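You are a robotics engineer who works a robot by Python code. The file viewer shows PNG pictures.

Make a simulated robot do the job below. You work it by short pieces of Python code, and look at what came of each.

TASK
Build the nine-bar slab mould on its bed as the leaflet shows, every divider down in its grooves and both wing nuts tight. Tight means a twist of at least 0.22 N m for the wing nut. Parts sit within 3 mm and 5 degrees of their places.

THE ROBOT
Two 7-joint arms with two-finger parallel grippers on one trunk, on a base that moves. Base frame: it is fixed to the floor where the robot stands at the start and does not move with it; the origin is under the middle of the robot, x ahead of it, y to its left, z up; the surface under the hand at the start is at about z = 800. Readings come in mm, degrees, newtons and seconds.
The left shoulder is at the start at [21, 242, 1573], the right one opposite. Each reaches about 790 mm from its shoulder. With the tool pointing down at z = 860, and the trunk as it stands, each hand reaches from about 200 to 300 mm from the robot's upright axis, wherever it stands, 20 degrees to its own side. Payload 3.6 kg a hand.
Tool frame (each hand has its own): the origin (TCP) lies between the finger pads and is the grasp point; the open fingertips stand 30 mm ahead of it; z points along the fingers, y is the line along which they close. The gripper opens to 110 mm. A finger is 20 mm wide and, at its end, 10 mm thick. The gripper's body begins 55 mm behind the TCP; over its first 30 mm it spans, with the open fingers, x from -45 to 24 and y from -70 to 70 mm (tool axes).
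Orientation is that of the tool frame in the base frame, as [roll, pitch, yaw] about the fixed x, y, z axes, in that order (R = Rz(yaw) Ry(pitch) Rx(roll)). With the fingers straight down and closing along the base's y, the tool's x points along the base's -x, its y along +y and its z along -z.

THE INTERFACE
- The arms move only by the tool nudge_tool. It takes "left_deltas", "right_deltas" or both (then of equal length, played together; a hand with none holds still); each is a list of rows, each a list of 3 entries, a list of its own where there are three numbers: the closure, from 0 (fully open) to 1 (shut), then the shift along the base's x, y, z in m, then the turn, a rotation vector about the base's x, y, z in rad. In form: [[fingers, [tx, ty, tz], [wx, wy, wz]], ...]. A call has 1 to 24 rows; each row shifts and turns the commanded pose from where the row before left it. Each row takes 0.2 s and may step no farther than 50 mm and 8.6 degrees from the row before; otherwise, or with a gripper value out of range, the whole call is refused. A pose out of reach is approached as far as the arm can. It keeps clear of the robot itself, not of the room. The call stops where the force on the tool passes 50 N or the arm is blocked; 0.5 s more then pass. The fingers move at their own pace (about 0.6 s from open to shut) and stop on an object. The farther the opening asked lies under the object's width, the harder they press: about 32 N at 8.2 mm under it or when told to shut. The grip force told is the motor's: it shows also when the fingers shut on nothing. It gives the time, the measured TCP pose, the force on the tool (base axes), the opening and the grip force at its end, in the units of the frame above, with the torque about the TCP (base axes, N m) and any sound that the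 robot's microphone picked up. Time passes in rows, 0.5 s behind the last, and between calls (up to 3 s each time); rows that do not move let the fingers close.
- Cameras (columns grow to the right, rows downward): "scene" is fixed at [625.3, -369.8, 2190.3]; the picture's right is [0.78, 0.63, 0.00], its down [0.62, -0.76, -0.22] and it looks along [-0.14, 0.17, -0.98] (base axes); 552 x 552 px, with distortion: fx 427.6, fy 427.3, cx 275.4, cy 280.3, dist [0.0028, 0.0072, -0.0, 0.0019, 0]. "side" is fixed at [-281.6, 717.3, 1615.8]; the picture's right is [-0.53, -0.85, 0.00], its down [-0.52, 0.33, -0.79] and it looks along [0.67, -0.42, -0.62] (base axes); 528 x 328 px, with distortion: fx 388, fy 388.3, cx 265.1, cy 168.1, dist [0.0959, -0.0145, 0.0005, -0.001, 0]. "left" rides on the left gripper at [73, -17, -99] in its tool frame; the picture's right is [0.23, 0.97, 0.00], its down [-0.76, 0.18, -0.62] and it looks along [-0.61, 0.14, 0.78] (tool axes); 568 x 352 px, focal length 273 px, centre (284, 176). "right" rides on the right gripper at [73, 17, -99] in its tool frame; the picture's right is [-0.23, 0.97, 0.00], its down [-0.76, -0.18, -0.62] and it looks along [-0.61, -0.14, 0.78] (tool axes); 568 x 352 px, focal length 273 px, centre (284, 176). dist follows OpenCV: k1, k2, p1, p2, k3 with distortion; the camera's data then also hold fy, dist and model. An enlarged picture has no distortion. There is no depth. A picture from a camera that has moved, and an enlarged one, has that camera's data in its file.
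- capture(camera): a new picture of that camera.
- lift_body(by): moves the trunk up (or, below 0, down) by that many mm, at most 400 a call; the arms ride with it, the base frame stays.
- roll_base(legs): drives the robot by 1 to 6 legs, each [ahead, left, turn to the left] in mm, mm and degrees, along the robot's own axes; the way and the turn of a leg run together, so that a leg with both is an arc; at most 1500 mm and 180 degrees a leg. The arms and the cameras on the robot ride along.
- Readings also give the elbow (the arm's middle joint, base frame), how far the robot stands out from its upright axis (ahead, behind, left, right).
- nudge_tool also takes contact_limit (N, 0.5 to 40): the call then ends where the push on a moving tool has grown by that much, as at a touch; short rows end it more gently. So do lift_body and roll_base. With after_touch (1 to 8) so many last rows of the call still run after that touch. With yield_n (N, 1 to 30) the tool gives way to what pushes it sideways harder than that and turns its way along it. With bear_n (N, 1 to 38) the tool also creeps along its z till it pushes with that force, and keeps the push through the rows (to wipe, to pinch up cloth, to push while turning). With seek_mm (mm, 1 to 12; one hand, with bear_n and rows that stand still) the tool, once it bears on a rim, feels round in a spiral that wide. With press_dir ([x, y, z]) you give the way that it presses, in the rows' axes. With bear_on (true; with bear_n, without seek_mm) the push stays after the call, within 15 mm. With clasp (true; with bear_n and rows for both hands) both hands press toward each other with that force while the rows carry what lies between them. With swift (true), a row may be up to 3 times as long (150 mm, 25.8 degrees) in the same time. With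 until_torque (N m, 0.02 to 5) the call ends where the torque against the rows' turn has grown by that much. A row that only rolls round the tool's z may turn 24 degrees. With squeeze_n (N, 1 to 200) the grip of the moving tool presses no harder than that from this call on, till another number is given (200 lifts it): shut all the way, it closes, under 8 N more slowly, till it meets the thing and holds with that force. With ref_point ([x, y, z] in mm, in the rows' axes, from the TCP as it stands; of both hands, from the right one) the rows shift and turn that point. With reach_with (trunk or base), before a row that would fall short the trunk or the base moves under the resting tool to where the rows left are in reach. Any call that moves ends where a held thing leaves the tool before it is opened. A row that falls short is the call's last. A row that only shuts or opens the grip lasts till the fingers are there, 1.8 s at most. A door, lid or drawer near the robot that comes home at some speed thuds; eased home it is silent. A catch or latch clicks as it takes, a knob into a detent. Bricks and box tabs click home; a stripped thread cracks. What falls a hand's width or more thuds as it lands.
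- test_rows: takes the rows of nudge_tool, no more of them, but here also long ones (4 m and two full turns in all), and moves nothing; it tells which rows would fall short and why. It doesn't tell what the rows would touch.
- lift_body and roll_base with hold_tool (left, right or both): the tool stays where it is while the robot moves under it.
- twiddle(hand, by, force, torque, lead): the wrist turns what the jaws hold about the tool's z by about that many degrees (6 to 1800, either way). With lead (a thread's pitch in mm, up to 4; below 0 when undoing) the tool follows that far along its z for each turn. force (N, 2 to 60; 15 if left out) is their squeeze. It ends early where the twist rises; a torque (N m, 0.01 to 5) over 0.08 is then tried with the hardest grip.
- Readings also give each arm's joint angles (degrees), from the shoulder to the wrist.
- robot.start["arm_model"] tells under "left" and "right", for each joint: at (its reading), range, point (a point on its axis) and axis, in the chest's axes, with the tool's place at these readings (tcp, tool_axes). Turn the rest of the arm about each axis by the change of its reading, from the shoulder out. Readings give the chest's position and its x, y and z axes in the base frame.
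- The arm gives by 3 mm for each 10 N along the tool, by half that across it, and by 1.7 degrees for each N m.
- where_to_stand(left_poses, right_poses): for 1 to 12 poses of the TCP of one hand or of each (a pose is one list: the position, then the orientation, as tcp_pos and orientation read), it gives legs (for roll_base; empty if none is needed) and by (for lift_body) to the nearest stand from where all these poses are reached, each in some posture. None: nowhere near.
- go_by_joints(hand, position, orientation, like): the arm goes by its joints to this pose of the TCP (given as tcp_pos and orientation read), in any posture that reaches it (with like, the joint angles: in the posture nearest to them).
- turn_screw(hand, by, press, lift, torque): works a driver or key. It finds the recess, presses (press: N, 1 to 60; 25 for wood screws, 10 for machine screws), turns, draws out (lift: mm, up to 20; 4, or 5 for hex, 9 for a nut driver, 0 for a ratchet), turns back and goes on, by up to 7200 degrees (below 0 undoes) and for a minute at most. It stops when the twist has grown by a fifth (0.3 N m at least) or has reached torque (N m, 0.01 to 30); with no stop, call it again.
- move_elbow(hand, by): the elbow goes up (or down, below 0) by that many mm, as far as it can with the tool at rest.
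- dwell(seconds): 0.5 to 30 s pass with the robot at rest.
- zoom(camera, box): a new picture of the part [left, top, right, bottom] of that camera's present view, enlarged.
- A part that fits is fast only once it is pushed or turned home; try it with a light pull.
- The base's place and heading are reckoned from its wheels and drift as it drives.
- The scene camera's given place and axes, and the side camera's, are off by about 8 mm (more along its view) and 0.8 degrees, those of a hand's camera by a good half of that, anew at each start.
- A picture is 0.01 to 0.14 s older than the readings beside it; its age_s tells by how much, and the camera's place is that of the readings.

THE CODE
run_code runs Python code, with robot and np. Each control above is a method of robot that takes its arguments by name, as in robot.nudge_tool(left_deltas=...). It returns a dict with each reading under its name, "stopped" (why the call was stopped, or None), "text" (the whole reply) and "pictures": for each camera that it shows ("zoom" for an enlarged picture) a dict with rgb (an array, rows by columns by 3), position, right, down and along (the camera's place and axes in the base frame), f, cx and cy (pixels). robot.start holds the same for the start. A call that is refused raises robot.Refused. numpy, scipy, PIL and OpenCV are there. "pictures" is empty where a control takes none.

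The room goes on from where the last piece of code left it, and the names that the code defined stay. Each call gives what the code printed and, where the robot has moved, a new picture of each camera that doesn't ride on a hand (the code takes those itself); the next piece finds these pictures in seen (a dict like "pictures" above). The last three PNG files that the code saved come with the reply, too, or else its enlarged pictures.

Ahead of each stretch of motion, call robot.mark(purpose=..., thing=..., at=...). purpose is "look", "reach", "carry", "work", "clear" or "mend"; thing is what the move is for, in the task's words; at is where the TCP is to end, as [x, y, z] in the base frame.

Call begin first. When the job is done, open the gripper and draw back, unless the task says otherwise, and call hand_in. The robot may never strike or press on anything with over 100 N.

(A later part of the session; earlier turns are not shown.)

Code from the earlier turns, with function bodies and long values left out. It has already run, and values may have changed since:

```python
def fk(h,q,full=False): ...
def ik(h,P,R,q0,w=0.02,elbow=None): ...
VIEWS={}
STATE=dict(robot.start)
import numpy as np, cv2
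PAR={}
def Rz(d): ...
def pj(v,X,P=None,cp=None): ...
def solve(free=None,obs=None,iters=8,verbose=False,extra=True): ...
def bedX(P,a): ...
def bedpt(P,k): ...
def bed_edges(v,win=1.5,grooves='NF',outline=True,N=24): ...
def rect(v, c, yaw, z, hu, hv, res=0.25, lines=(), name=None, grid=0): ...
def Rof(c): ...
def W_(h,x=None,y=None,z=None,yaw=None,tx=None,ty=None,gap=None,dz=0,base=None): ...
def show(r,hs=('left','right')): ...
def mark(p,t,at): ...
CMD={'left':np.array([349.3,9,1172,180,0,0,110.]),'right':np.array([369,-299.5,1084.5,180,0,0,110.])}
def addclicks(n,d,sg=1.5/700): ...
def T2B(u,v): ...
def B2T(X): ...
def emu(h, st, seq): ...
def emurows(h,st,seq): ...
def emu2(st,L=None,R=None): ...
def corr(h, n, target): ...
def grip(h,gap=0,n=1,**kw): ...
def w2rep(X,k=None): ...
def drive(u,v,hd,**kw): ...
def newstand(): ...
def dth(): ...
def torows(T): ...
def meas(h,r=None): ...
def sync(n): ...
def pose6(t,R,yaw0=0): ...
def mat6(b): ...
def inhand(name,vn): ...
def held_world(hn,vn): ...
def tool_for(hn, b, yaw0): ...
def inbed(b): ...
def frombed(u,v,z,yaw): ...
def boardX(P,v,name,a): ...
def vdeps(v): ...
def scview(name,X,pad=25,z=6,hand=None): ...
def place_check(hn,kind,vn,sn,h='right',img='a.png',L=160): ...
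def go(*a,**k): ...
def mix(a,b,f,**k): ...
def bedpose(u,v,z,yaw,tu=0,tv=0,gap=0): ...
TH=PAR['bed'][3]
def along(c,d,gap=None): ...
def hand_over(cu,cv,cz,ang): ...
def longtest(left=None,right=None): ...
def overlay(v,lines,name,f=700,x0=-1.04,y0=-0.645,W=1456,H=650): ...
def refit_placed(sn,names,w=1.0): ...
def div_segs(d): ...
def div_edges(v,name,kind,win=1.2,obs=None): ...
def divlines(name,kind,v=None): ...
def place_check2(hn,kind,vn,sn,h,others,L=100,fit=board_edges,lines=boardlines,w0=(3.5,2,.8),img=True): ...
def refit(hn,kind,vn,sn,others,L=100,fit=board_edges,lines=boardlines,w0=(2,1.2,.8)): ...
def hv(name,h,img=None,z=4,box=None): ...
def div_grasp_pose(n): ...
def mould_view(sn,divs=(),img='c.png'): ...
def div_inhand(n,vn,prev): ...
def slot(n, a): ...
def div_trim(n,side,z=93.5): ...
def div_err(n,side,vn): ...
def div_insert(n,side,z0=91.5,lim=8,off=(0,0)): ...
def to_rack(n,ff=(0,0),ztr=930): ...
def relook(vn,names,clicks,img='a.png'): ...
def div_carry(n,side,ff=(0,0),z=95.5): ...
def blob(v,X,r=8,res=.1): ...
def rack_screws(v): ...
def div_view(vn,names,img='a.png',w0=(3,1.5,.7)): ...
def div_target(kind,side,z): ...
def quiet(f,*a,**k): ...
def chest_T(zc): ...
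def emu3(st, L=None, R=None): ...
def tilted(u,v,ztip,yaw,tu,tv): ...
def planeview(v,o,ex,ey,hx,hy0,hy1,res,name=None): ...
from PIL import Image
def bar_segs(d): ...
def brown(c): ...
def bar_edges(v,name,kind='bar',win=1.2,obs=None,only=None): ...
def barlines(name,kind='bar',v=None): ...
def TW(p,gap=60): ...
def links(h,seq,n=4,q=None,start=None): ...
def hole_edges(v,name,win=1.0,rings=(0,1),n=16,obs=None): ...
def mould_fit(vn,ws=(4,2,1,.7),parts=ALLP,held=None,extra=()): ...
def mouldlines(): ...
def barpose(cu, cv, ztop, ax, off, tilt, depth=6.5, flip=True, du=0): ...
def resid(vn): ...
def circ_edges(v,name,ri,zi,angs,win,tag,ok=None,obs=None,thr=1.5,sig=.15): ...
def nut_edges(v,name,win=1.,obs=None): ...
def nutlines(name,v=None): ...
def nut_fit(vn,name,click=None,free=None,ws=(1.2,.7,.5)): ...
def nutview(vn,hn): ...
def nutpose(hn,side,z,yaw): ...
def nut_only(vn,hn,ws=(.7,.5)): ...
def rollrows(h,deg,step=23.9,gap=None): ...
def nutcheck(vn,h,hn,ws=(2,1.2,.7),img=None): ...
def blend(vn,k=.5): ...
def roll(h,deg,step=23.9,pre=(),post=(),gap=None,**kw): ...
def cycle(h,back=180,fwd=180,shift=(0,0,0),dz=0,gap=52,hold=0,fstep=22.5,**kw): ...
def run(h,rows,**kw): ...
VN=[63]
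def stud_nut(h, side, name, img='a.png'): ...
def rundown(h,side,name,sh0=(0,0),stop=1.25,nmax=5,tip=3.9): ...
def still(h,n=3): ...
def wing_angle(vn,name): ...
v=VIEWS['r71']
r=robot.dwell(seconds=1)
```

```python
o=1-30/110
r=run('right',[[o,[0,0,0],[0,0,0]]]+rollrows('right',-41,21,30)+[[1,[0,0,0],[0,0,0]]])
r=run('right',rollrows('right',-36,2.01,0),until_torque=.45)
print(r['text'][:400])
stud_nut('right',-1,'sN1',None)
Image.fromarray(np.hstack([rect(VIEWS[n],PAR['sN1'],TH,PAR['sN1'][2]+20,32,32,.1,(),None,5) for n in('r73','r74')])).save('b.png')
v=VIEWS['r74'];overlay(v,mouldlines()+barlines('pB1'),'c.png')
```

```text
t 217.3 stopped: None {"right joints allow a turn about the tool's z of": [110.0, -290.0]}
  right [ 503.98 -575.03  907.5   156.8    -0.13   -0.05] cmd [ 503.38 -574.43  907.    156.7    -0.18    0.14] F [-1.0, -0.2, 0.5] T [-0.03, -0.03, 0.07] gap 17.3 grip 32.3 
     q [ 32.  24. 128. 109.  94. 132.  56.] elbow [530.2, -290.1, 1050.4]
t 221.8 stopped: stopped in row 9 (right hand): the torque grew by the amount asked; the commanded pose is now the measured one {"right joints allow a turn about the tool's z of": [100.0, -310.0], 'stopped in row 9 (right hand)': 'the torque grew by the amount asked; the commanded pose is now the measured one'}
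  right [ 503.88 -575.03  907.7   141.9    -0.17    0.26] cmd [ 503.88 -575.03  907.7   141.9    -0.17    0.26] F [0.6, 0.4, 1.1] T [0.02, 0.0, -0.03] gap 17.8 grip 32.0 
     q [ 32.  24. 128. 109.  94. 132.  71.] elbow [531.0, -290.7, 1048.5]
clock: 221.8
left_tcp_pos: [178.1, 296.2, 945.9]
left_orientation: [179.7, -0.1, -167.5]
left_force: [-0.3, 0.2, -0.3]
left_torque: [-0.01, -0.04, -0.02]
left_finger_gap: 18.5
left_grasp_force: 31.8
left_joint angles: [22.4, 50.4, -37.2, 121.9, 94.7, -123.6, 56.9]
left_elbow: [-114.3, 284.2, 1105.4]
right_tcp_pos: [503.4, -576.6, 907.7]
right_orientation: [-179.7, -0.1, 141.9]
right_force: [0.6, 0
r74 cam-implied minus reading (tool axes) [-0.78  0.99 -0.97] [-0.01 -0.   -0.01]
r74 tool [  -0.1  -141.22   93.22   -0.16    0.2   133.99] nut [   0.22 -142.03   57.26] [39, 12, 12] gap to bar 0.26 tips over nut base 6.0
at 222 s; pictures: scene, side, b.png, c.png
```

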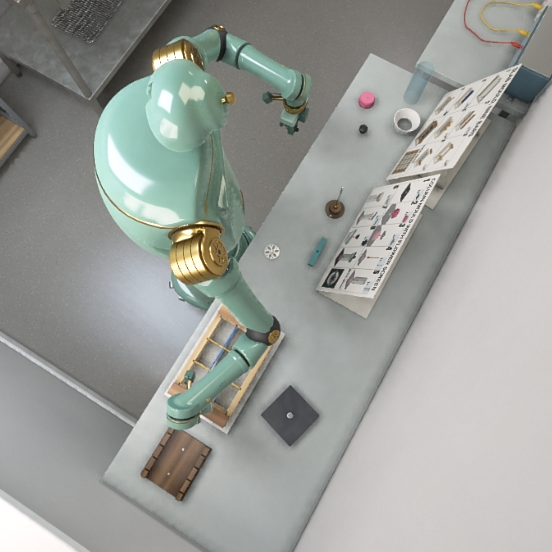

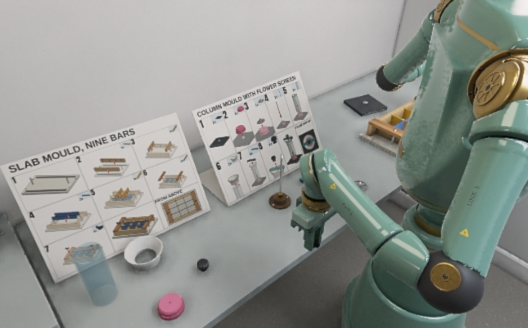

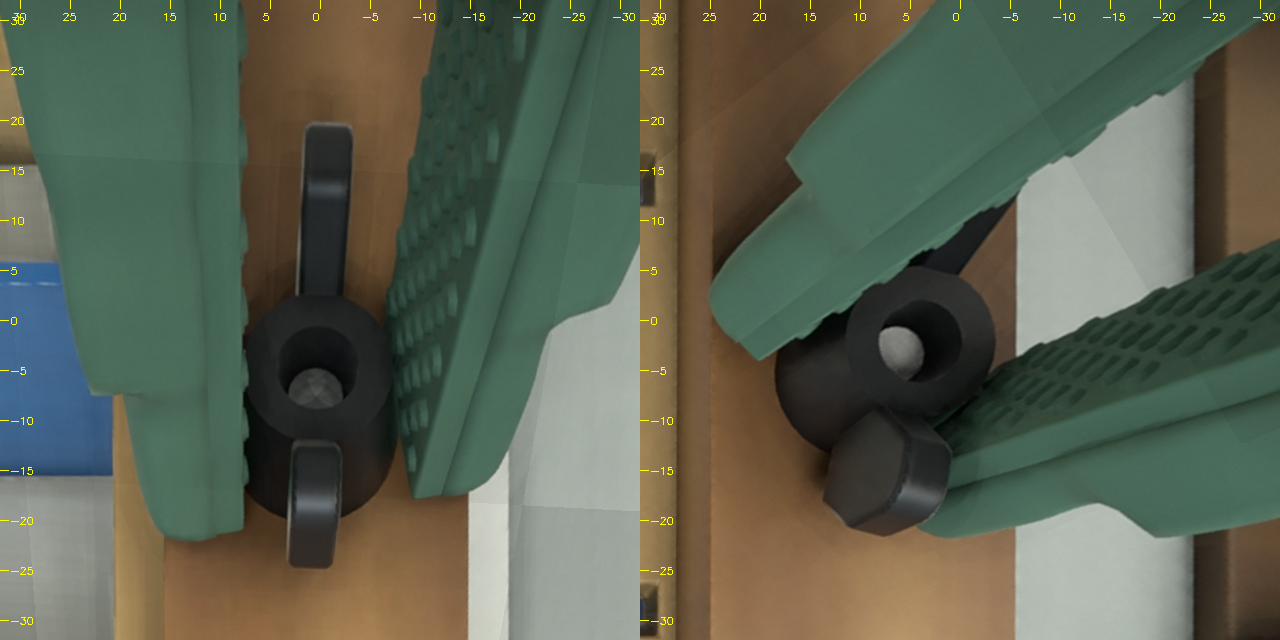

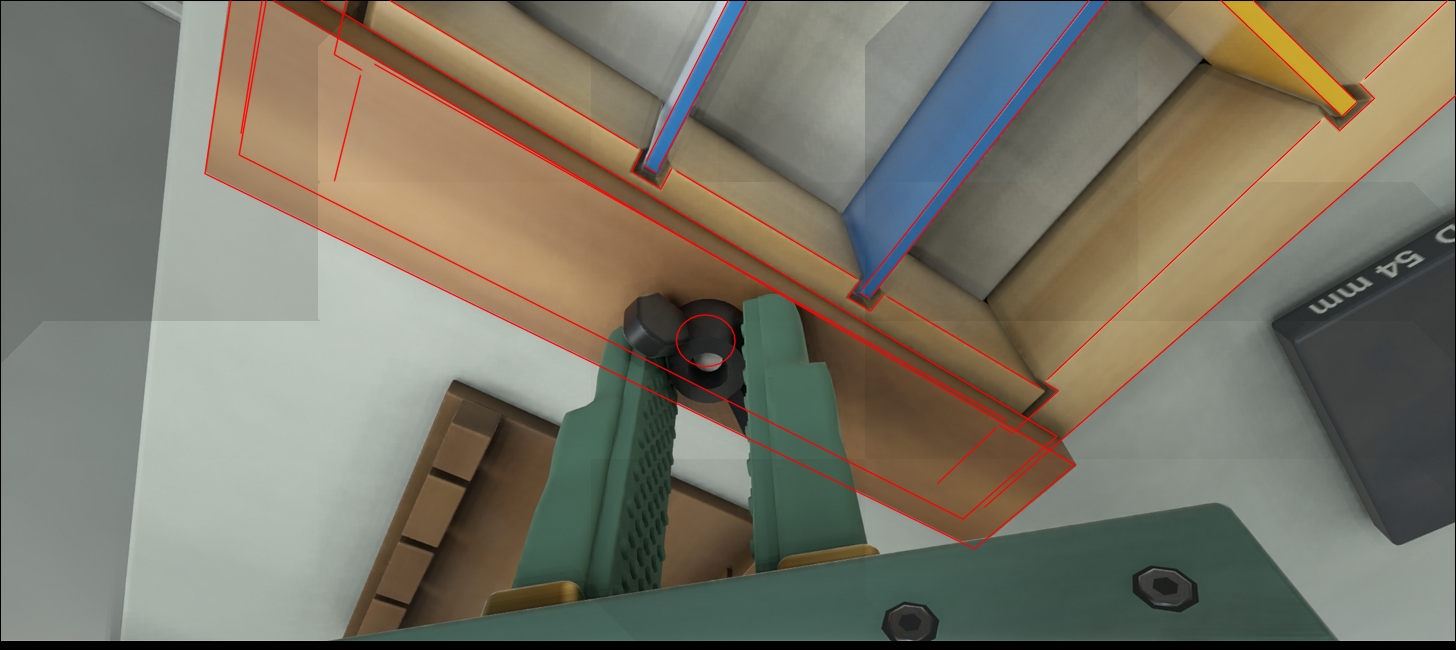

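```python
sync('r74')
for stn in[(40,-455,0),(60,-410,0),(70,-410,-8),(80,-370,-12),(100,-330,-22),(60,-440,8)]:
    hd=stn[2];p0=np.array([stn[0],stn[1],0])+Rz(hd)@[343,277,0]
    for y0 in(190,215):
        y=y0+hd
        L=[[p0[0],p0[1],945,146+hd],[420.4,-354,935,y],[420.4,-354,912,y]]+[[420.4,-354,910,y-d] for d in(60,120,180,240,270,300)]
        print(stn,y0,end=': ');emu3(list(stn)+[1303],L=L)
```

```text
sync r74 [ 504.03 -572.89  908.18  141.93   -0.19    0.17] moved by [ 0.15  2.14  0.48  0.03 -0.01 -0.09]
(40, -455, 0) 190: left hand would fall short: row 9 (row 9: joint 7 at its end (1 is at the shoulder); short by 0.0 mm and 11.0 degrees; another posture of the arm reaches the last pose; with reach_with the robot looks for a place from which the rows are in reach)
(40, -455, 0) 215: every row is in reach
(60, -410, 0) 190: left hand would fall short: row 9 (row 9: joint 7 at its end (1 is at the shoulder); short by 0.0 mm and 3.0 degrees; another posture of the arm reaches the last pose; with reach_with the robot looks for a place from which the rows are in reach)
(60, -410, 0) 215: every row is in reach
(70, -410, -8) 190: left hand would fall short: row 9 (row 9: joint 7 at its end (1 is at the shoulder); short by 0.0 mm and 3.0 degrees; another posture of the arm reaches the last pose; with reach_with the robot looks for a place from which the rows are in reach)
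(70, -410, -8) 215: every row is in reach
(80, -370, -12) 190: every row is in reach
(80, -370, -12) 215: every row is in reach
(100, -330, -22) 190: every row is in reach
(100, -330, -22) 215: every row is in reach
(60, -440, 8) 190: left hand would fall short: row 9 (row 9: joint 7 at its end (1 is at the shoulder); short by 1.0 mm and 3.0 degrees; another posture of the arm reaches the last pose; with reach_with the robot looks for a place from which the rows are in reach)
(60, -440, 8) 215: every row is in reach
at 222 s; pictures: scene, side
```

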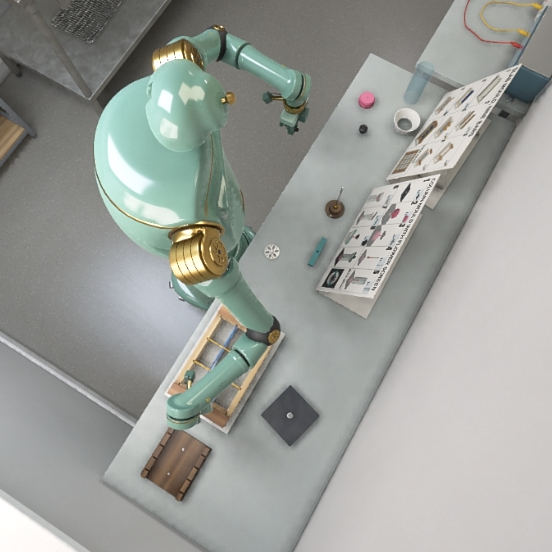

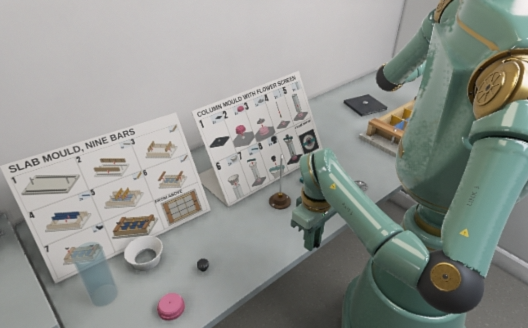

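```python
old=CMD['right'].copy();CMD['right'][6]=42
for pk in([535,-255,948,200],[535,-255,945,250],[545,-255,945,290]):
    wps=[W_('right',z=946),TW(pk,42)];go(right=wps,test=True);links('right',wps,n=8)
CMD['right'][:]=old
```

```text
TEST 12 every row is in reach
[ 420. -637.  946.] q [ 37.  28. 126. 114.  84. 136.  62.] e 0 elbow [ 511. -369. 1071.] wrist [ 421. -637. 1136.]
[ 535. -255.  948.] q [105. -22. 143. 134. 105.  57.  65.] e 0 elbow [ 472.  -56. 1339.] wrist [ 535. -255. 1138.]
TEST 18 every row is in reach
[ 420. -637.  946.] q [ 37.  28. 126. 114.  84. 136.  62.] e 0 elbow [ 511. -369. 1071.] wrist [ 421. -637. 1136.]
[ 535. -255.  945.] q [105. -22. 143. 134. 105.  57.  15.] e 0 elbow [ 473.  -56. 1335.] wrist [ 535. -255. 1135.]
TEST 23 every row is in reach
[ 420. -637.  946.] q [ 37.  28. 126. 114.  84. 136.  62.] e 0 elbow [ 511. -369. 1071.] wrist [ 421. -637. 1136.]
[ 545. -255.  945.] q [104. -22. 141. 132. 103.  58. -23.] e 0 elbow [ 473.  -56. 1333.] wrist [ 545. -255. 1135.]
at 222 s; pictures: scene, side
```

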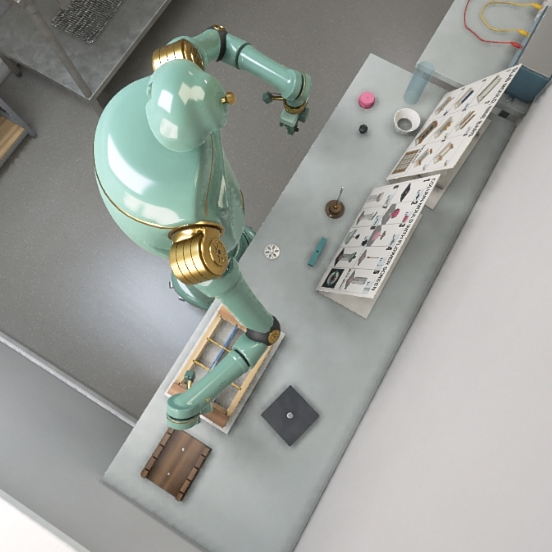

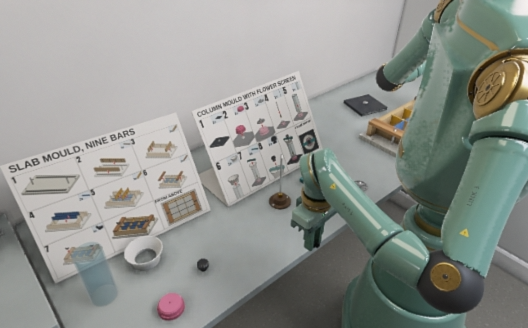

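```python
def arcsim(target,st1,n=14):
    rx,ry,rh=STATE['robot x, y, heading'];s0=np.r_[B2T(np.array([rx,ry,0])),rh-TH];s1=np.array(st1,float)
    q=links('right',[target],n=6)
    a=np.radians(s1[2]-s0[2]);p=(Rz(-s0[2])@np.r_[s1[:2]-s0[:2],0])[:2]
    V=lambda a:np.array([[np.sin(a)/a,-(1-np.cos(a))/a],[(1-np.cos(a))/a,np.sin(a)/a]]);l=np.linalg.solve(V(a),p)
    cl,Rl=chest_T(1303)
    for s in np.linspace(0,1,n+1)[1:]:
        b_=np.r_[s0[:2],0]+Rz(s0[2])@np.r_[V(a*s)@l*s,0];hd=s0[2]+np.degrees(a)*s
        c1=Rz(TH)@(b_+Rz(hd)@cl);R1=Rz(TH+hd)@Rl
        q,e=ik('right',R1.T@(target[:3]-c1),R1.T@Rof(target),q);pts=fk('right',q,True)[2]
        E=R1@pts[3]+c1
        print(b_[:2].round(),round(hd),q.round(),round(e),'elbow',np.r_[B2T(E),E[2]].round(),'in chest',pts[3].round())
for tgt in(W_('right',z=955),TW([450,-660,955,200],42)):
    arcsim(tgt,(55,-410,0),7)
print('round the outside')
for wps in([W_('right',z=946),TW([600,-570,946,220],42),TW([650,-420,946,290],42),TW([575,-290,946,340],42)],
           [W_('right',z=946),TW([620,-560,946,180],42),TW([660,-420,946,230],42),TW([600,-280,946,260],42)]):
    links('right',wps,n=8)
```

```text
[ 420. -637.  955.] q [ 38.  30. 126. 115.  81. 137.  60.] e 0 elbow [ 518. -372. 1078.] wrist [ 421. -637. 1145.]
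[ 120. -194.] 33 [ 46.  17. 117. 124.  81. 136.  62.] 0 elbow [ 509. -369. 1079.] in chest [ 220. -358. -211.]
[ 118. -232.] 27 [ 51.   3. 110. 131.  83. 135.  69.] 0 elbow [ 484. -361. 1084.] in chest [ 254. -283. -204.]
[ 112. -270.] 22 [ 53. -13. 101. 135.  85. 131.  80.] 0 elbow [ 442. -352. 1094.] in chest [ 263. -200. -193.]
[ 103. -307.] 16 [ 78. -22. 115. 136.  93.  96.  94.] 0 elbow [ 461. -357. 1207.] in chest [ 309. -149.  -76.]
[  90. -343.] 11 [104. -22. 138. 133. 100.  61. 105.] 0 elbow [ 452. -418. 1332.] in chest [ 313. -143.   49.]
[  74. -377.] 5 [111. -22. 146. 125.  92.  51. 117.] 27 elbow [ 420. -484. 1367.] in chest [ 304. -140.   84.]
[  55. -410.] 0 [110. -22. 146. 112.  77.  54. 130.] 76 elbow [ 390. -550. 1362.] in chest [ 305. -140.   79.]
[ 450. -660.  955.] q [ 38.  32. 123. 107.  83. 134.   1.] e 0 elbow [ 521. -386. 1085.] wrist [ 450. -660. 1145.]
[ 120. -194.] 33 [ 46.  20. 114. 117.  82. 134.   3.] 0 elbow [ 514. -384. 1084.] in chest [ 216. -374. -205.]
[ 118. -232.] 27 [ 51.   6. 106. 124.  82. 133.   8.] 0 elbow [ 493. -379. 1088.] in chest [ 253. -304. -200.]
[ 112. -270.] 22 [ 53.  -8.  98. 128.  83. 131.  17.] 0 elbow [ 456. -375. 1095.] in chest [ 267. -226. -191.]
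[ 103. -307.] 16 [ 53. -22.  90. 129.  84. 126.  29.] 0 elbow [ 409. -376. 1107.] in chest [ 260. -153. -179.]
[  90. -343.] 11 [ 24. -22.  51. 126.  72. 163.  32.] 2 elbow [ 283. -454. 1030.] in chest [ 160. -146. -263.]
[  74. -377.] 5 [ 20. -22.  33. 120.  76. 163.  47.] 6 elbow [ 237. -502. 1025.] in chest [ 142. -139. -269.]
[  55. -410.] 0 [ 20. -22.  19. 112.  77. 163.  58.] 3 elbow [ 210. -544. 1029.] in chest [ 147. -134. -265.]
round the outside
[ 420. -637.  946.] q [ 37.  28. 126. 114.  84. 136.  62.] e 0 elbow [ 511. -369. 1071.] wrist [ 421. -637. 1136.]
[ 600. -570.  946.] q [ 48.  18. 102. 102.  85. 128.  12.] e 0 elbow [ 537. -291. 1093.] wrist [ 600. -570. 1136.]
[ 650. -420.  946.] q [ 56.  -4.  91. 109.  85. 122. -37.] e 0 elbow [ 505. -171. 1111.] wrist [ 650. -420. 1136.]
[ 575. -290.  946.] q [ 93. -22. 126. 128.  94.  74. -74.] e 0 elbow [ 478.  -58. 1280.] wrist [ 575. -290. 1136.]
[ 420. -637.  946.] q [ 37.  28. 126. 114.  84. 136.  62.] e 0 elbow [ 511. -369. 1071.] wrist [ 421. -637. 1136.]
[ 620. -560.  946.] q [ 47.  17.  98. 100.  86. 130.  56.] e 0 elbow [ 532. -289. 1088.] wrist [ 620. -560. 1136.]
[ 660. -420.  946.] q [ 53.  -3.  88. 107.  85. 126.  25.] e 0 elbow [ 501. -181. 1100.] wrist [ 660. -420. 1136.]
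[ 600. -280.  946.] q [ 29. -22.  56. 122.  80. 152.   6.] e 0 elbow [ 357. -156. 1039.] wrist [ 600. -280. 1136.]
at 222 s; pictures: none, as the robot has not moved
```

```python
for stn in[(80,-320,-12),(70,-325,-15),(85,-310,-20),(60,-320,-8)]:
    hd=stn[2];p0=np.array([stn[0],stn[1],0])+Rz(hd)@[343,277,0];pr=np.array([stn[0],stn[1],0])+Rz(hd)@[-65,-565,0]
    print(stn,'left hand',p0[:2].round(),'right hand',pr[:2].round(),'stud in chest',(Rz(-hd)@[420.4-stn[0],-354-stn[1],0])[:2].round())
    for y0 in(200,215):
        y=y0+hd
        L=[[p0[0],p0[1],945,146+hd],[420.4,-354,935,y],[420.4,-354,912,y]]+[[420.4,-354,910,y-d] for d in(60,120,180,240,300,240,180,120,180,240,300)]
        print('  ',y0,end=': ');emu3(list(stn)+[1303],L=L)
# left elbow through the strokes
cl,Rl=chest_T(1303)
for stn in[(80,-320,-12),(70,-325,-15)]:
    c1=np.array([stn[0],stn[1],0])+Rz(stn[2])@cl;R1=Rz(stn[2])@Rl;q=np.array(STATE['left_joint angles']);hd=stn[2]
    p0=np.array([stn[0],stn[1],0])+Rz(hd)@[343,277,0];a=np.array([p0[0],p0[1],945,146+hd,0,0,0])
    for b_ in [[420.4,-354,915,205+hd]]+[[420.4,-354,910,205+hd-d] for d in(100,200,300,120,300)]:
        b_=np.r_[b_,0,0,0]
        for s in np.linspace(0,1,7)[1:]:
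            c=a+(b_-a)*s;q,e=ik('left',R1.T@(c[:3]-c1),R1.T@Rof(c),q)
        a=b_;print(b_[3],q.round(),round(e),'elbow',(R1@fk('left',q,True)[2][3]+c1).round())
vs=scview('sc41',[np.r_[T2B(u,vv)[:2],z] for u in(-350,500) for vv in(-1000,-600) for z in(0,1000)],pad=5,z=2)
rect(vs,T2B(50,-800),TH,0,500,350,1.2,(),'a.png',100);
```

```text
(80, -320, -12) left hand [ 473. -120.] right hand [-101. -859.] stud in chest [340.  38.]
   200: every row is in reach
   215: every row is in reach
(70, -325, -15) left hand [ 473. -146.] right hand [-139. -854.] stud in chest [346.  63.]
   200: every row is in reach
   215: every row is in reach
(85, -310, -20) left hand [ 502. -167.] right hand [-169. -819.] stud in chest [330.  73.]
   200: every row is in reach
   215: every row is in reach
(60, -320, -8) left hand [438. -93.] right hand [ -83. -870.] stud in chest [362.  16.]
   200: every row is in reach
   215: every row is in reach
193.0 [  34.   14.  -61.  106.   86. -136.  143.] 0 elbow [ 351.  -80. 1044.]
93.0 [  37.   15.  -65.  105.   86. -131.   43.] 0 elbow [ 362.  -75. 1052.]
-7.0 [  40.   17.  -68.  105.   86. -128.  -57.] 0 elbow [ 374.  -71. 1062.]
-107.0 [  43.   17.  -71.  105.   87. -125. -157.] 0 elbow [ 383.  -68. 1070.]
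73.0 [  37.   15.  -65.  105.   86. -131.   23.] 0 elbow [ 363.  -74. 1053.]
-107.0 [  42.   17.  -71.  105.   87. -125. -157.] 0 elbow [ 382.  -69. 1069.]
190.0 [  34.   17.  -59.  108.   87. -135.  141.] 0 elbow [ 354.  -78. 1046.]
90.0 [  36.   19.  -62.  107.   86. -131.   40.] 0 elbow [ 363.  -74. 1053.]
-10.0 [  39.   20.  -65.  107.   86. -128.  -60.] 0 elbow [ 374.  -71. 1062.]
-110.0 [  41.   21.  -68.  107.   87. -125. -160.] 0 elbow [ 383.  -69. 1070.]
70.0 [  36.   19.  -63.  107.   86. -130.   20.] 0 elbow [ 365.  -74. 1054.]
-110.0 [  41.   21.  -68.  107.   87. -125. -160.] 0 elbow [ 382.  -69. 1069.]
at 222 s; pictures: scene, side, a.png
```

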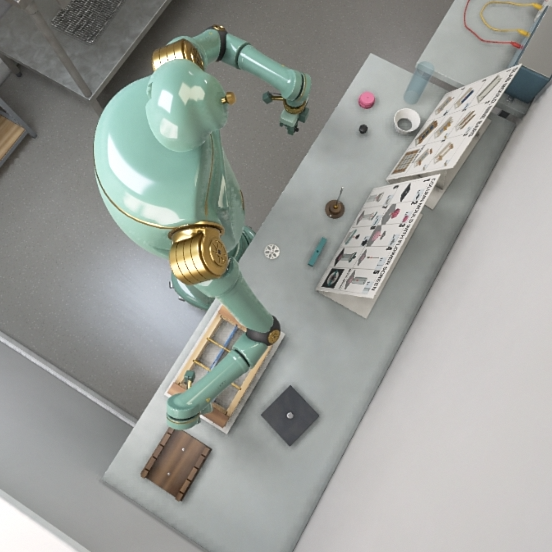

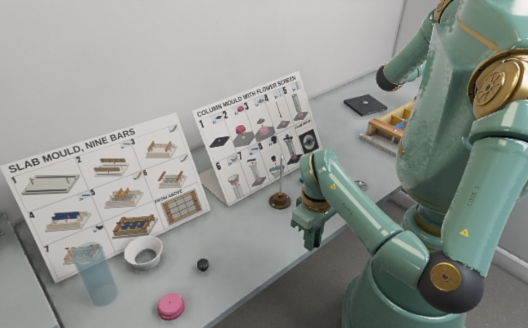

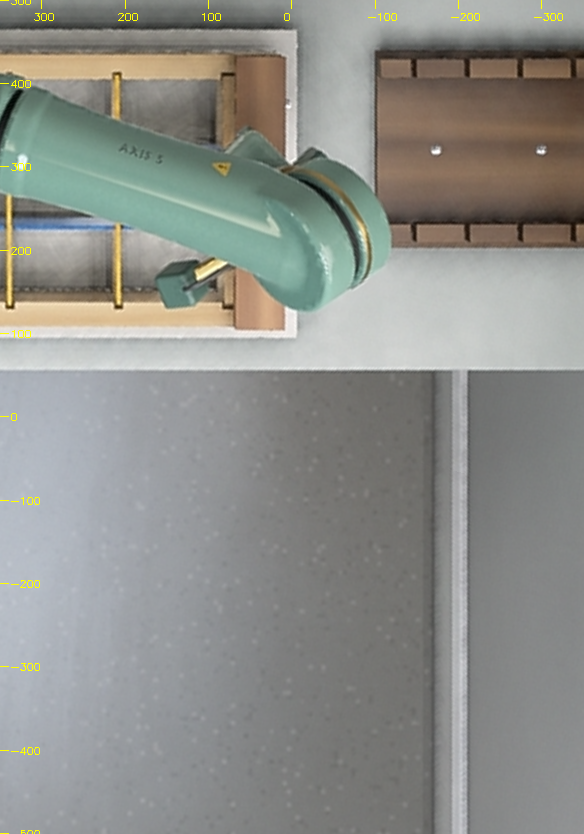

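```python
rx,ry,rh=STATE['robot x, y, heading'];s0=np.r_[B2T(np.array([rx,ry,0])),rh-TH];s1=np.array([80,-315,-17.])
a=np.radians(s1[2]-s0[2]);p=(Rz(-s0[2])@np.r_[s1[:2]-s0[:2],0])[:2]
V=lambda a:np.array([[np.sin(a)/a,-(1-np.cos(a))/a],[(1-np.cos(a))/a,np.sin(a)/a]]);l=np.linalg.solve(V(a),p)
lh=Rz(-s0[2])@np.r_[B2T(CMD['left'][:3])-s0[:2],0];rhh=Rz(-s0[2])@np.r_[np.array([415,-612])-s0[:2],0]
dm=[];vm=[];um=[]
for s in np.linspace(.01,1,60):
    b_=np.r_[s0[:2],0]+Rz(s0[2])@np.r_[V(a*s)@l*s,0];hd=s0[2]+np.degrees(a)*s
    dm.append(np.linalg.norm((b_+Rz(hd)@lh)[:2]-[465,143]));vm.append((b_+Rz(hd)@rhh)[1]);um.append(b_[0])
print('rod',min(dm),'right v',min(vm),'axis u',max(um))
assert min(dm)>80 and min(vm)>-850 and max(um)<126
c=CMD['right'].copy();out=TW([415,-612,958,c[3]-TH],42)
mark('clear','wing nut',out[:3])
grip('right',42)
r=go(right=[W_('right',z=940),out]);print(r['stands out'])
mark('carry','wing nut',np.r_[bedpt(PAR,'tNL')[0][:2],912])
r=drive(*s1);print(r['stands out'],B2T(CMD['left'][:3]),B2T(CMD['right'][:3]))
v=hv('l75','left','a.png');VN[0]=75
for k in ['teal','flower','bs1','bs2','colb','tNL','sNL','sFL','cNL','cFL']:
    X=PAR[k][None] if k in PAR else bedpt(PAR,k)
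    q=pj(v,X)[0];print(k,((q-[-1.04,-.645])*700).round())
vs=scview('sc42',bedX(PAR,[[s*116,t*178,50] for s in(1,-1) for t in(1,-1)]),pad=5)
rect(vs,PAR['bed'],PAR['bed'][3],PAR['bed'][2]+57,120,185,.28,(),'c.png',20);
```

```text
rod 76.01340598641917 right v -822.5411515921538 axis u 123.6512856900039
Traceback (most recent call last):
  File "code133", line 10, in <module>
    assert min(dm)>80 and min(vm)>-850 and max(um)<126
           ^^^^^^^^^^^^^^^^^^^^^^^^^^^^^^^^^^^^^^^^^^^
AssertionError
at 222 s; pictures: none, as the robot has not moved
```

```python
s1=np.array([62,-322,-15.])
a=np.radians(s1[2]-s0[2]);p=(Rz(-s0[2])@np.r_[s1[:2]-s0[:2],0])[:2];l=np.linalg.solve(V(a),p)
dm=[];vm=[];um=[]
for s in np.linspace(.01,1,60):
    b_=np.r_[s0[:2],0]+Rz(s0[2])@np.r_[V(a*s)@l*s,0];hd=s0[2]+np.degrees(a)*s
    dm.append(np.linalg.norm((b_+Rz(hd)@lh)[:2]-[465,143]));vm.append((b_+Rz(hd)@rhh)[1]);um.append(b_[0])
print('rod',min(dm),'right v',min(vm),'axis u',max(um))
assert min(dm)>80 and min(vm)>-850 and max(um)<126
c=CMD['right'].copy();out=TW([415,-612,958,c[3]-TH],42)
mark('clear','wing nut',out[:3])
grip('right',42)
r=go(right=[W_('right',z=940),out]);print(r['stands out'])
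mark('carry','wing nut',np.r_[bedpt(PAR,'tNL')[0][:2],912])
r=drive(*s1);print(r['stands out'],B2T(CMD['left'][:3]),B2T(CMD['right'][:3]))
v=hv('l75','left','a.png');VN[0]=75
for k in ['teal','flower','bs1','bs2','colb','tNL','sNL','sFL','cNL','cFL']:
    X=PAR[k][None] if k in PAR else bedpt(PAR,k)
    q=pj(v,X)[0];print(k,((q-[-1.04,-.645])*700).round())
vs=scview('sc42',bedX(PAR,[[s*116,t*178,50] for s in(1,-1) for t in(1,-1)]),pad=5)
rect(vs,PAR['bed'],PAR['bed'][3],PAR['bed'][2]+57,120,185,.28,(),'c.png',20);
```

```text
rod 88.56996394197382 right v -834.0886176926409 axis u 120.18268421092765
t 223.4 stopped: None {"right joints allow a turn about the tool's z of": [100.0, -310.0]}
  right [ 503.78 -573.73  907.2   142.3    -0.04    0.28] cmd [ 504.03 -572.89  908.18  141.93   -0.19    0.17] F [-0.1, -0.4, -0.9] T [0.02, -0.01, 0.0] gap 41.5 grip 0.0 
     q [ 32.  24. 128. 109.  94. 131.  71.] elbow [529.8, -294.5, 1047.9]
t 224.6 stopped: None {"right joints allow a turn about the tool's z of": [120.0, -230.0]}
  right [ 493.68 -550.13  959.    142.3    -0.1     0.2 ] cmd [ 495.59 -548.78  958.    141.93    0.      0.  ] F [-0.1, 0.3, 0.7] T [-0.04, -0.01, 0.01] gap 41.5 grip 0.1 
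     q [ 41.  27. 126. 120.  80. 138.  56.] elbow [566.0, -279.2, 1075.7]
[395.0, 310.0, 548.0, 598.0]
leg [ -93.22 -157.99] -53.46139548344143
t 227.7 stopped: None 
  left [481.35 -87.63 946.3  138.5    0.29  -0.12] cmd [483.62 -85.63 945.   139.14   0.     0.  ] F [-0.6, 0.2, -0.6] T [0.0, -0.03, -0.04] gap 18.5 grip 32.1 
     q [  22.   50.  -37.  122.   95. -124.   57.] elbow [298.7, 134.8, 1106.8]
  right [ -18.   -842.07  959.     88.4     0.01    0.4 ] cmd [ -13.6  -846.91  958.     88.13    0.      0.  ] F [0.0, 0.5, 0.6] T [0.01, 0.0, -0.01] gap 41.5 grip 0.1 
     q [ 41.  27. 126. 120.  80. 138.  56.] elbow [242.9, -742.1, 1075.0]
robot [107.0, -316.5, -7.4] chest [128.3, -318.4, 1301.6]
[395.0, 300.0, 548.0, 598.0] [ 467.15 -151.64] [-130.5 -836.9]
l75 cam-implied minus reading (tool axes) [-1.06 -0.6  -0.51] [ 0.17 -0.07  0.1 ]
teal [1151.  -24.]
flower [ 626. -362.]
bs1 [1817. -649.]
bs2 [ 2294. -1011.]
colb [461. 787.]
tNL [146. 514.]
sNL [132. 246.]
sFL [418. 465.]
cNL [-45.  82.]
cFL [529. 532.]
at 228 s; pictures: scene, side, a.png, c.png
```

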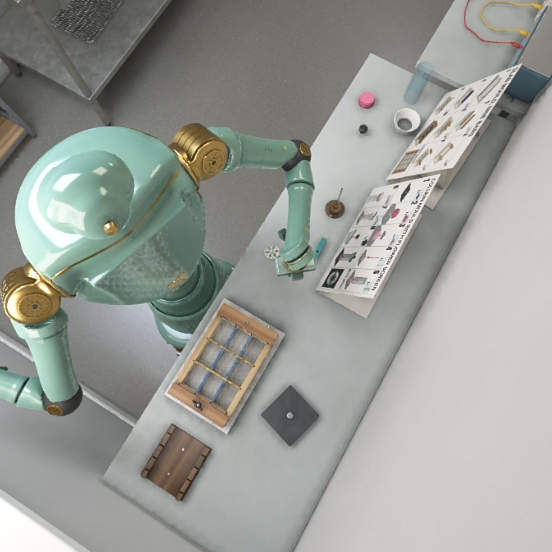

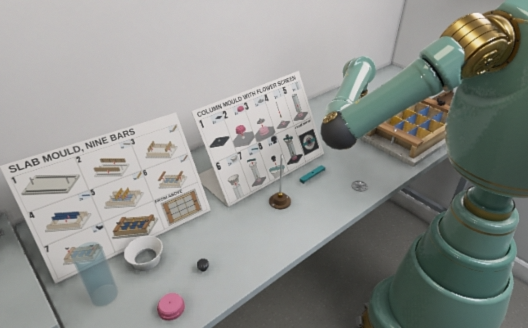

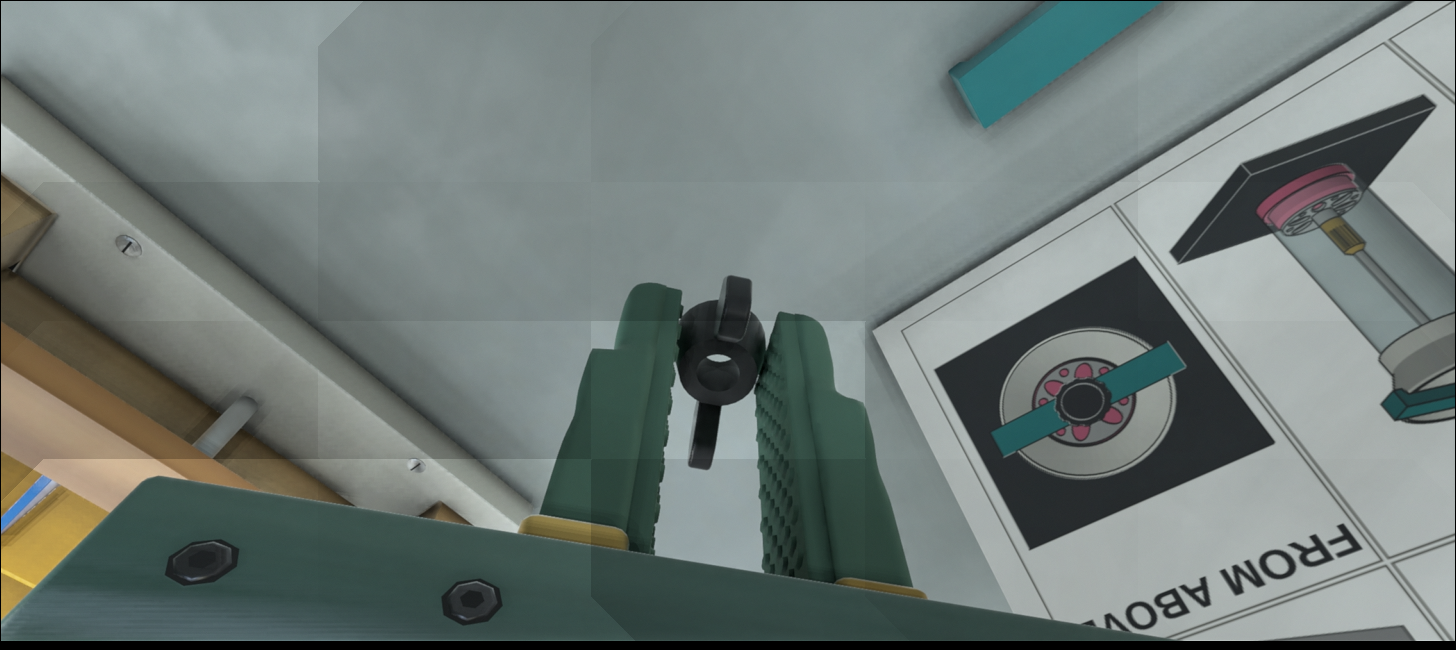

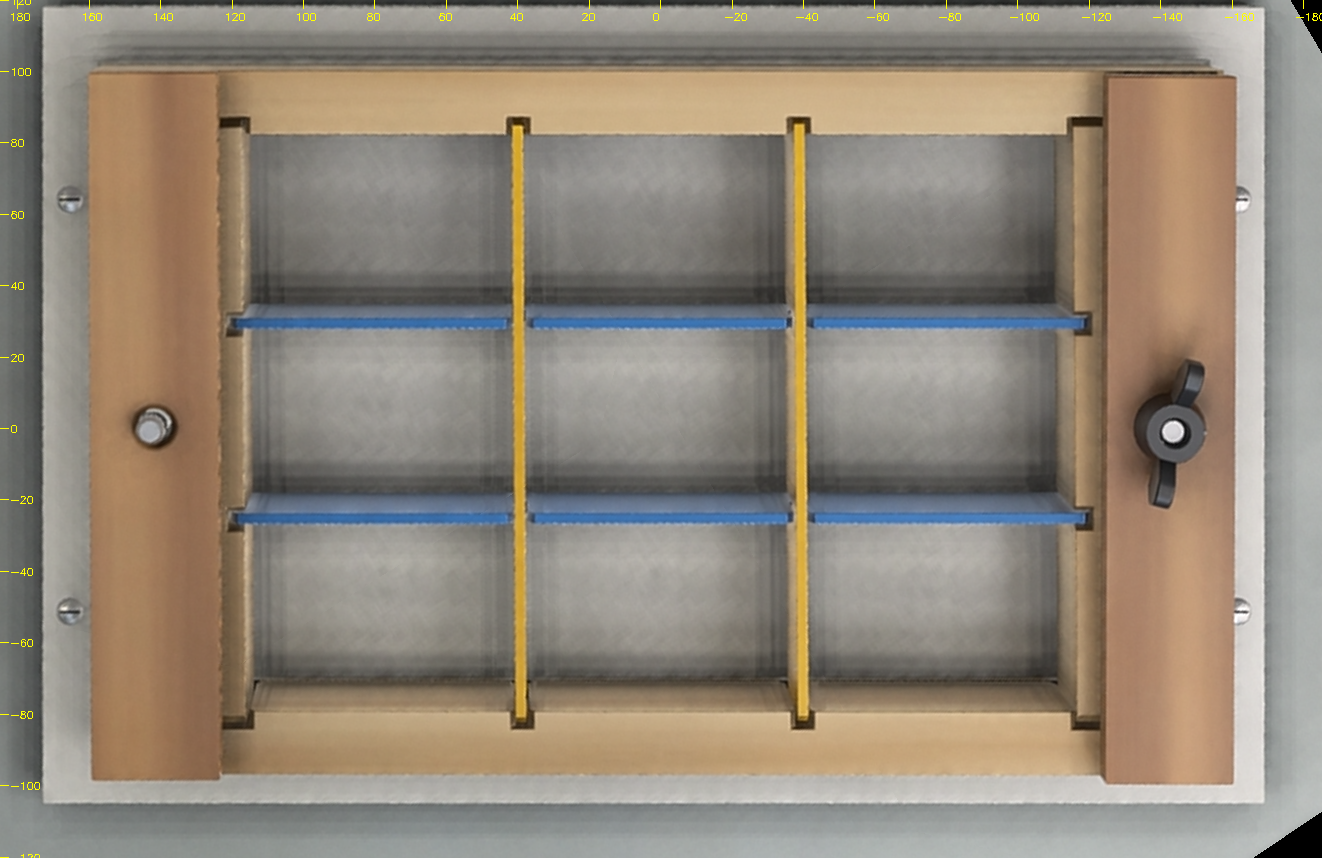

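```python
addclicks('l75',{'sNL':(128.5,246),'sFL':(415.5,465.5)})
v=VIEWS['l75']
for w in(3,1.5,.8):
    bed_edges(v,w,grooves='');s=solve(free=['v_l75'],iters=4)
print(PAR['v_l75'],s['v_l75']);print(nut_only('l75','h_N2'),PAR['h_N2'])
Image.fromarray(nutview('l75','h_N2')).save('b.png')
sync('l75')
Y0=195
tg=nutpose('h_N2',1,64.8+5,Y0)
longtest(left=[W_('left',base=tg,z=936),tg]+[W_('left',base=tg,z=911,yaw=tg[3]-d) for d in(1,100,200,300)])
r=go(left=[TW([432,-300,940,Y0-12],0),W_('left',base=tg,z=930),tg],vmax=36)
nutcheck('l76','left','h_N2',ws=(4,3,2,1.2,.7),img='a.png');resid('l76');VN[0]=76
```

```text
[-1.09  1.73 -1.19  0.01 -0.01 -0.  ] [0.42 0.75 0.82 0.07 0.06 0.06]
([23, 26, 24], array([0.1 , 0.05, 0.17, 0.28, 0.33, 0.  ])) [ -1.99   0.04 -33.49  -0.47  -0.36   0.04]
sync l75 [481.25 -85.58 945.37 138.46   0.21  -0.1 ] moved by [-2.37  0.05  0.37 -0.69  0.21 -0.1 ]
every row is in reach
t 230.2 stopped: None {"left joints allow a turn about the tool's z of": [310.0, -20.0]}
  left [ 462.16 -293.93  917.8   202.8    -0.28   -0.12] cmd [ 463.14 -293.06  918.25  202.94    0.      0.  ] F [0.0, 0.0, -0.5] T [0.0, 0.0, -0.01] gap 18.5 grip 32.1 
     q [  37.   19.  -61.  108.   88. -132.  146.] elbow [364.7, -27.3, 1053.5]
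l76 cam-implied minus reading (tool axes) [ 0.11 -0.04  0.14] [ 0.03  0.11 -0.05]
in hand [ -1.96   0.15 -33.31  -0.16   0.23   0.04] nut in bed [ -0.31 141.92  68.8   -0.22  -0.37 194.93]
tool in bed [ -2.35 141.82 102.1   -0.43  -0.18 194.89] sd [0.07 0.08 0.1 ]
bed_cNLcFL -0.22(5) pB:back0 0.03(11) pB:nf0 -0.05(3) pB:nb0 0.21(5) pB:nf1 -0.05(5) pB:na1 0.01(5) pB:nb1 -0.09(5) pL:nf0 -0.11(5) pL:na0 0.02(5) pL:nb0 0.05(5) pL:na1 0.01(5) q1:p0 0.07(12) q1:m0 -0.13(8) q1:ea0 0.07(4) q1:eb0 -0.06(3) q1:p1 -0.03(7) q1:m1 0.03(7) q1:ea1 0.08(4) q2:p0 -0.07(9) q2:ea0 0.00(4) q3:p1 0.18(9) q3:m1 0.10(9) q3:p2 0.05(10) q3:m2 0.12(12) q3:eb2 -0.21(4)
at 230 s; pictures: scene, side, b.png, a.png
```

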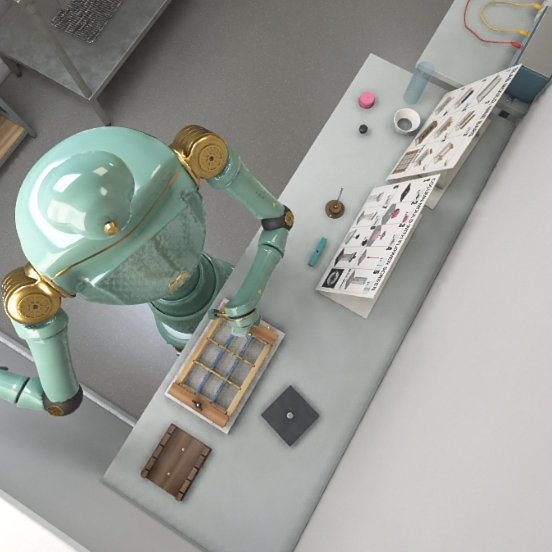

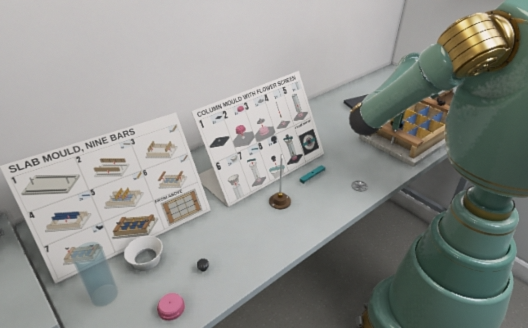

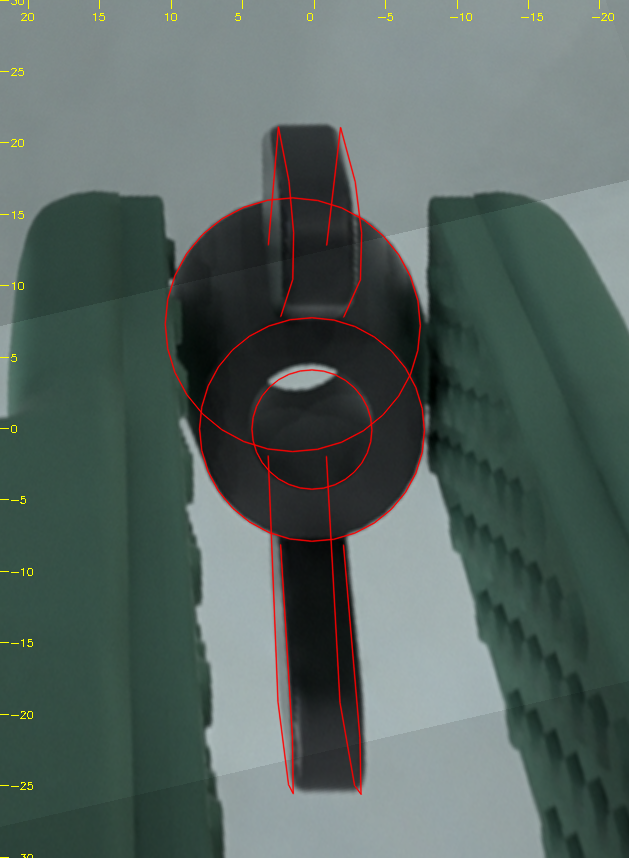

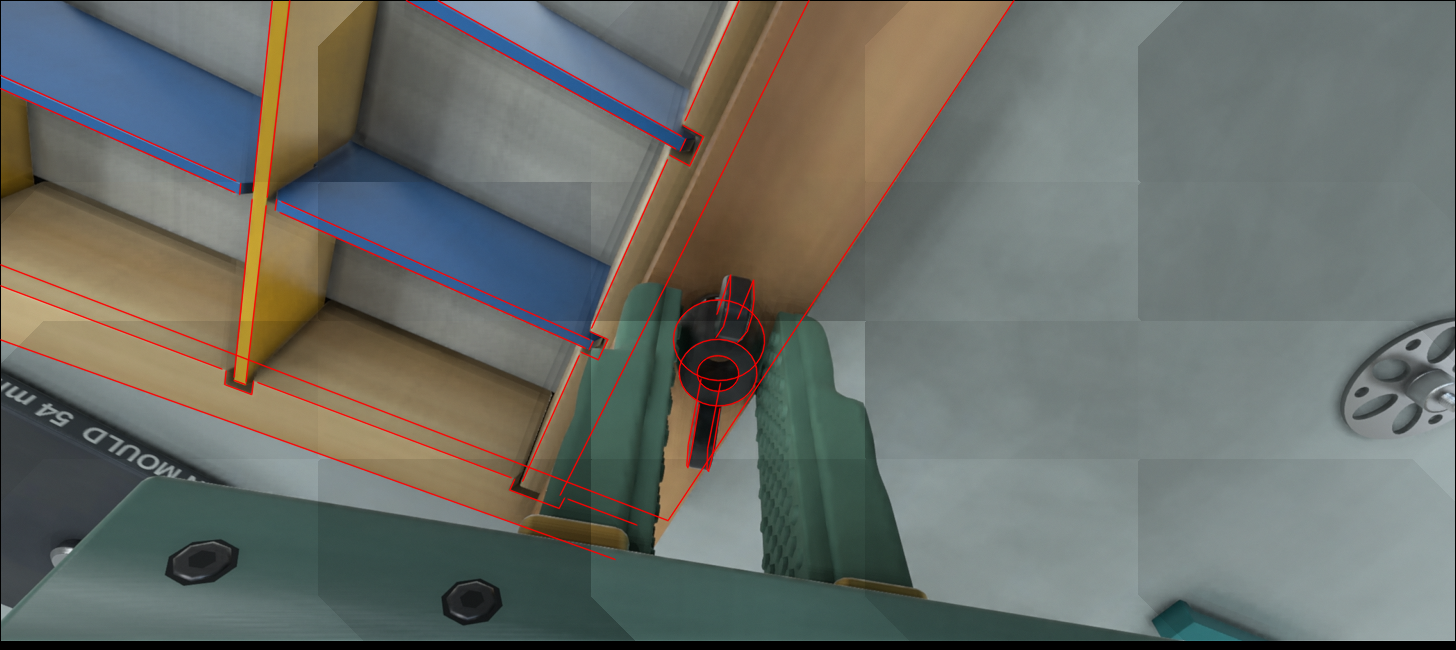

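```python
blend('l76',.7)
t2=nutpose('h_N2',1,64.8-4.4,Y0);t2[:2]+=Rz(TH)[:2,:2]@[.15,0]
r=go(left=[t2],vmax=1.7,smooth=False,contact_limit=4)
nutcheck('l77','left','h_N2');VN[0]=77
Image.fromarray(nutview('l77','h_N2')).save('a.png')
```

```text
t 231.8 stopped: stopped in row 6 (left hand): the force on the tool changed by as much as was asked; the commanded pose now lies on the row's line, as far along as the tool got {"left joints allow a turn about the tool's z of": [310.0, -30.0], 'stopped in row 6 (left hand)': "the force on the tool changed by as much as was asked; the commanded pose now lies on the row's line, as far along as the tool got"}
  left [ 463.16 -293.13  912.    202.9     0.01    0.22] cmd [ 463.27 -292.92  908.67  202.94    0.      0.  ] F [-2.6, 3.4, 2.7] T [0.07, 0.05, 0.03] gap 18.5 grip 32.1 
     q [  36.   19.  -61.  106.   87. -132.  144.] elbow [362.2, -28.7, 1053.3]
l77 cam-implied minus reading (tool axes) [-0.22 -2.11 -0.14] [-0.09 -0.02  0.01]
in hand [ -1.82   0.23 -33.27   0.24   0.77   0.04] nut in bed [  0.05 142.14  62.42   0.12  -0.62 194.89]
tool in bed [ -1.66 141.81  95.7    0.15   0.19 194.85] sd [0.06 0.07 0.13]
at 232 s; pictures: scene, side, a.png
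```

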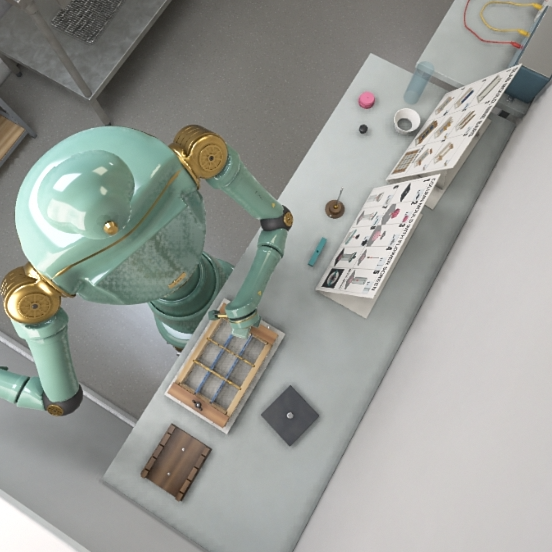

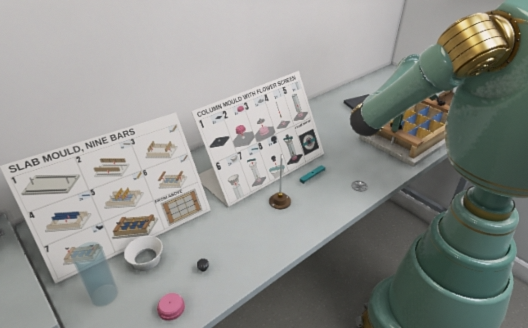

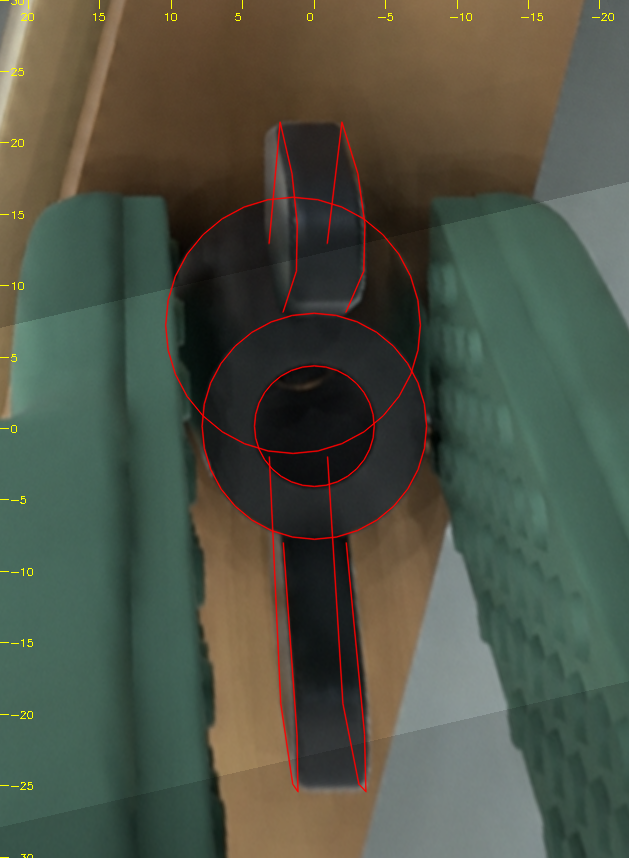

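```python
sync('l77')
ref=Rz(CMD['left'][3]-dth())@[-1.8,.2,0]
mark('work','wing nut',CMD['left'][:3]-[0,0,5])
r=roll('left',-295,15,bear_n=4,until_torque=.2,ref_point=[float(x) for x in ref])
nutcheck('l78','left','h_N2',ws=(3,2,1.2,.7),img='b.png');VN[0]=78
Image.fromarray(nutview('l78','h_N2')).save('a.png')
```

```text
sync l77 [ 463.38 -292.78  910.66  202.8     0.12    0.21] moved by [ 0.22  0.35 -1.34 -0.11  0.11 -0.01]
t 236.3 stopped: None {"left joints allow a turn about the tool's z of": [20.0, -320.0]}
  left [ 463.46 -294.93  910.3   -91.79    0.41    0.29] cmd [ 463.38 -292.78  910.66  -92.2     0.12    0.21] F [-2.8, 6.8, 2.1] T [0.15, 0.01, 0.05] gap 18.5 grip 31.9 
     q [  49.   23.  -76.  105.   89. -117. -150.] elbow [409.9, -15.2, 1097.6]
l78 cam-implied minus reading (tool axes) [ 0.36 -1.02 -0.08] [ 0.08 -0.15  0.19]
in hand [ -1.99   0.24 -33.27   0.3    0.51   0.04] nut in bed [  0.31 142.13  61.72   0.94  -0.12 260.17]
tool in bed [ -0.12 139.92  94.98   0.49   0.27 -99.87] sd [0.06 0.08 0.1 ]
at 236 s; pictures: scene, side, b.png, a.png
```

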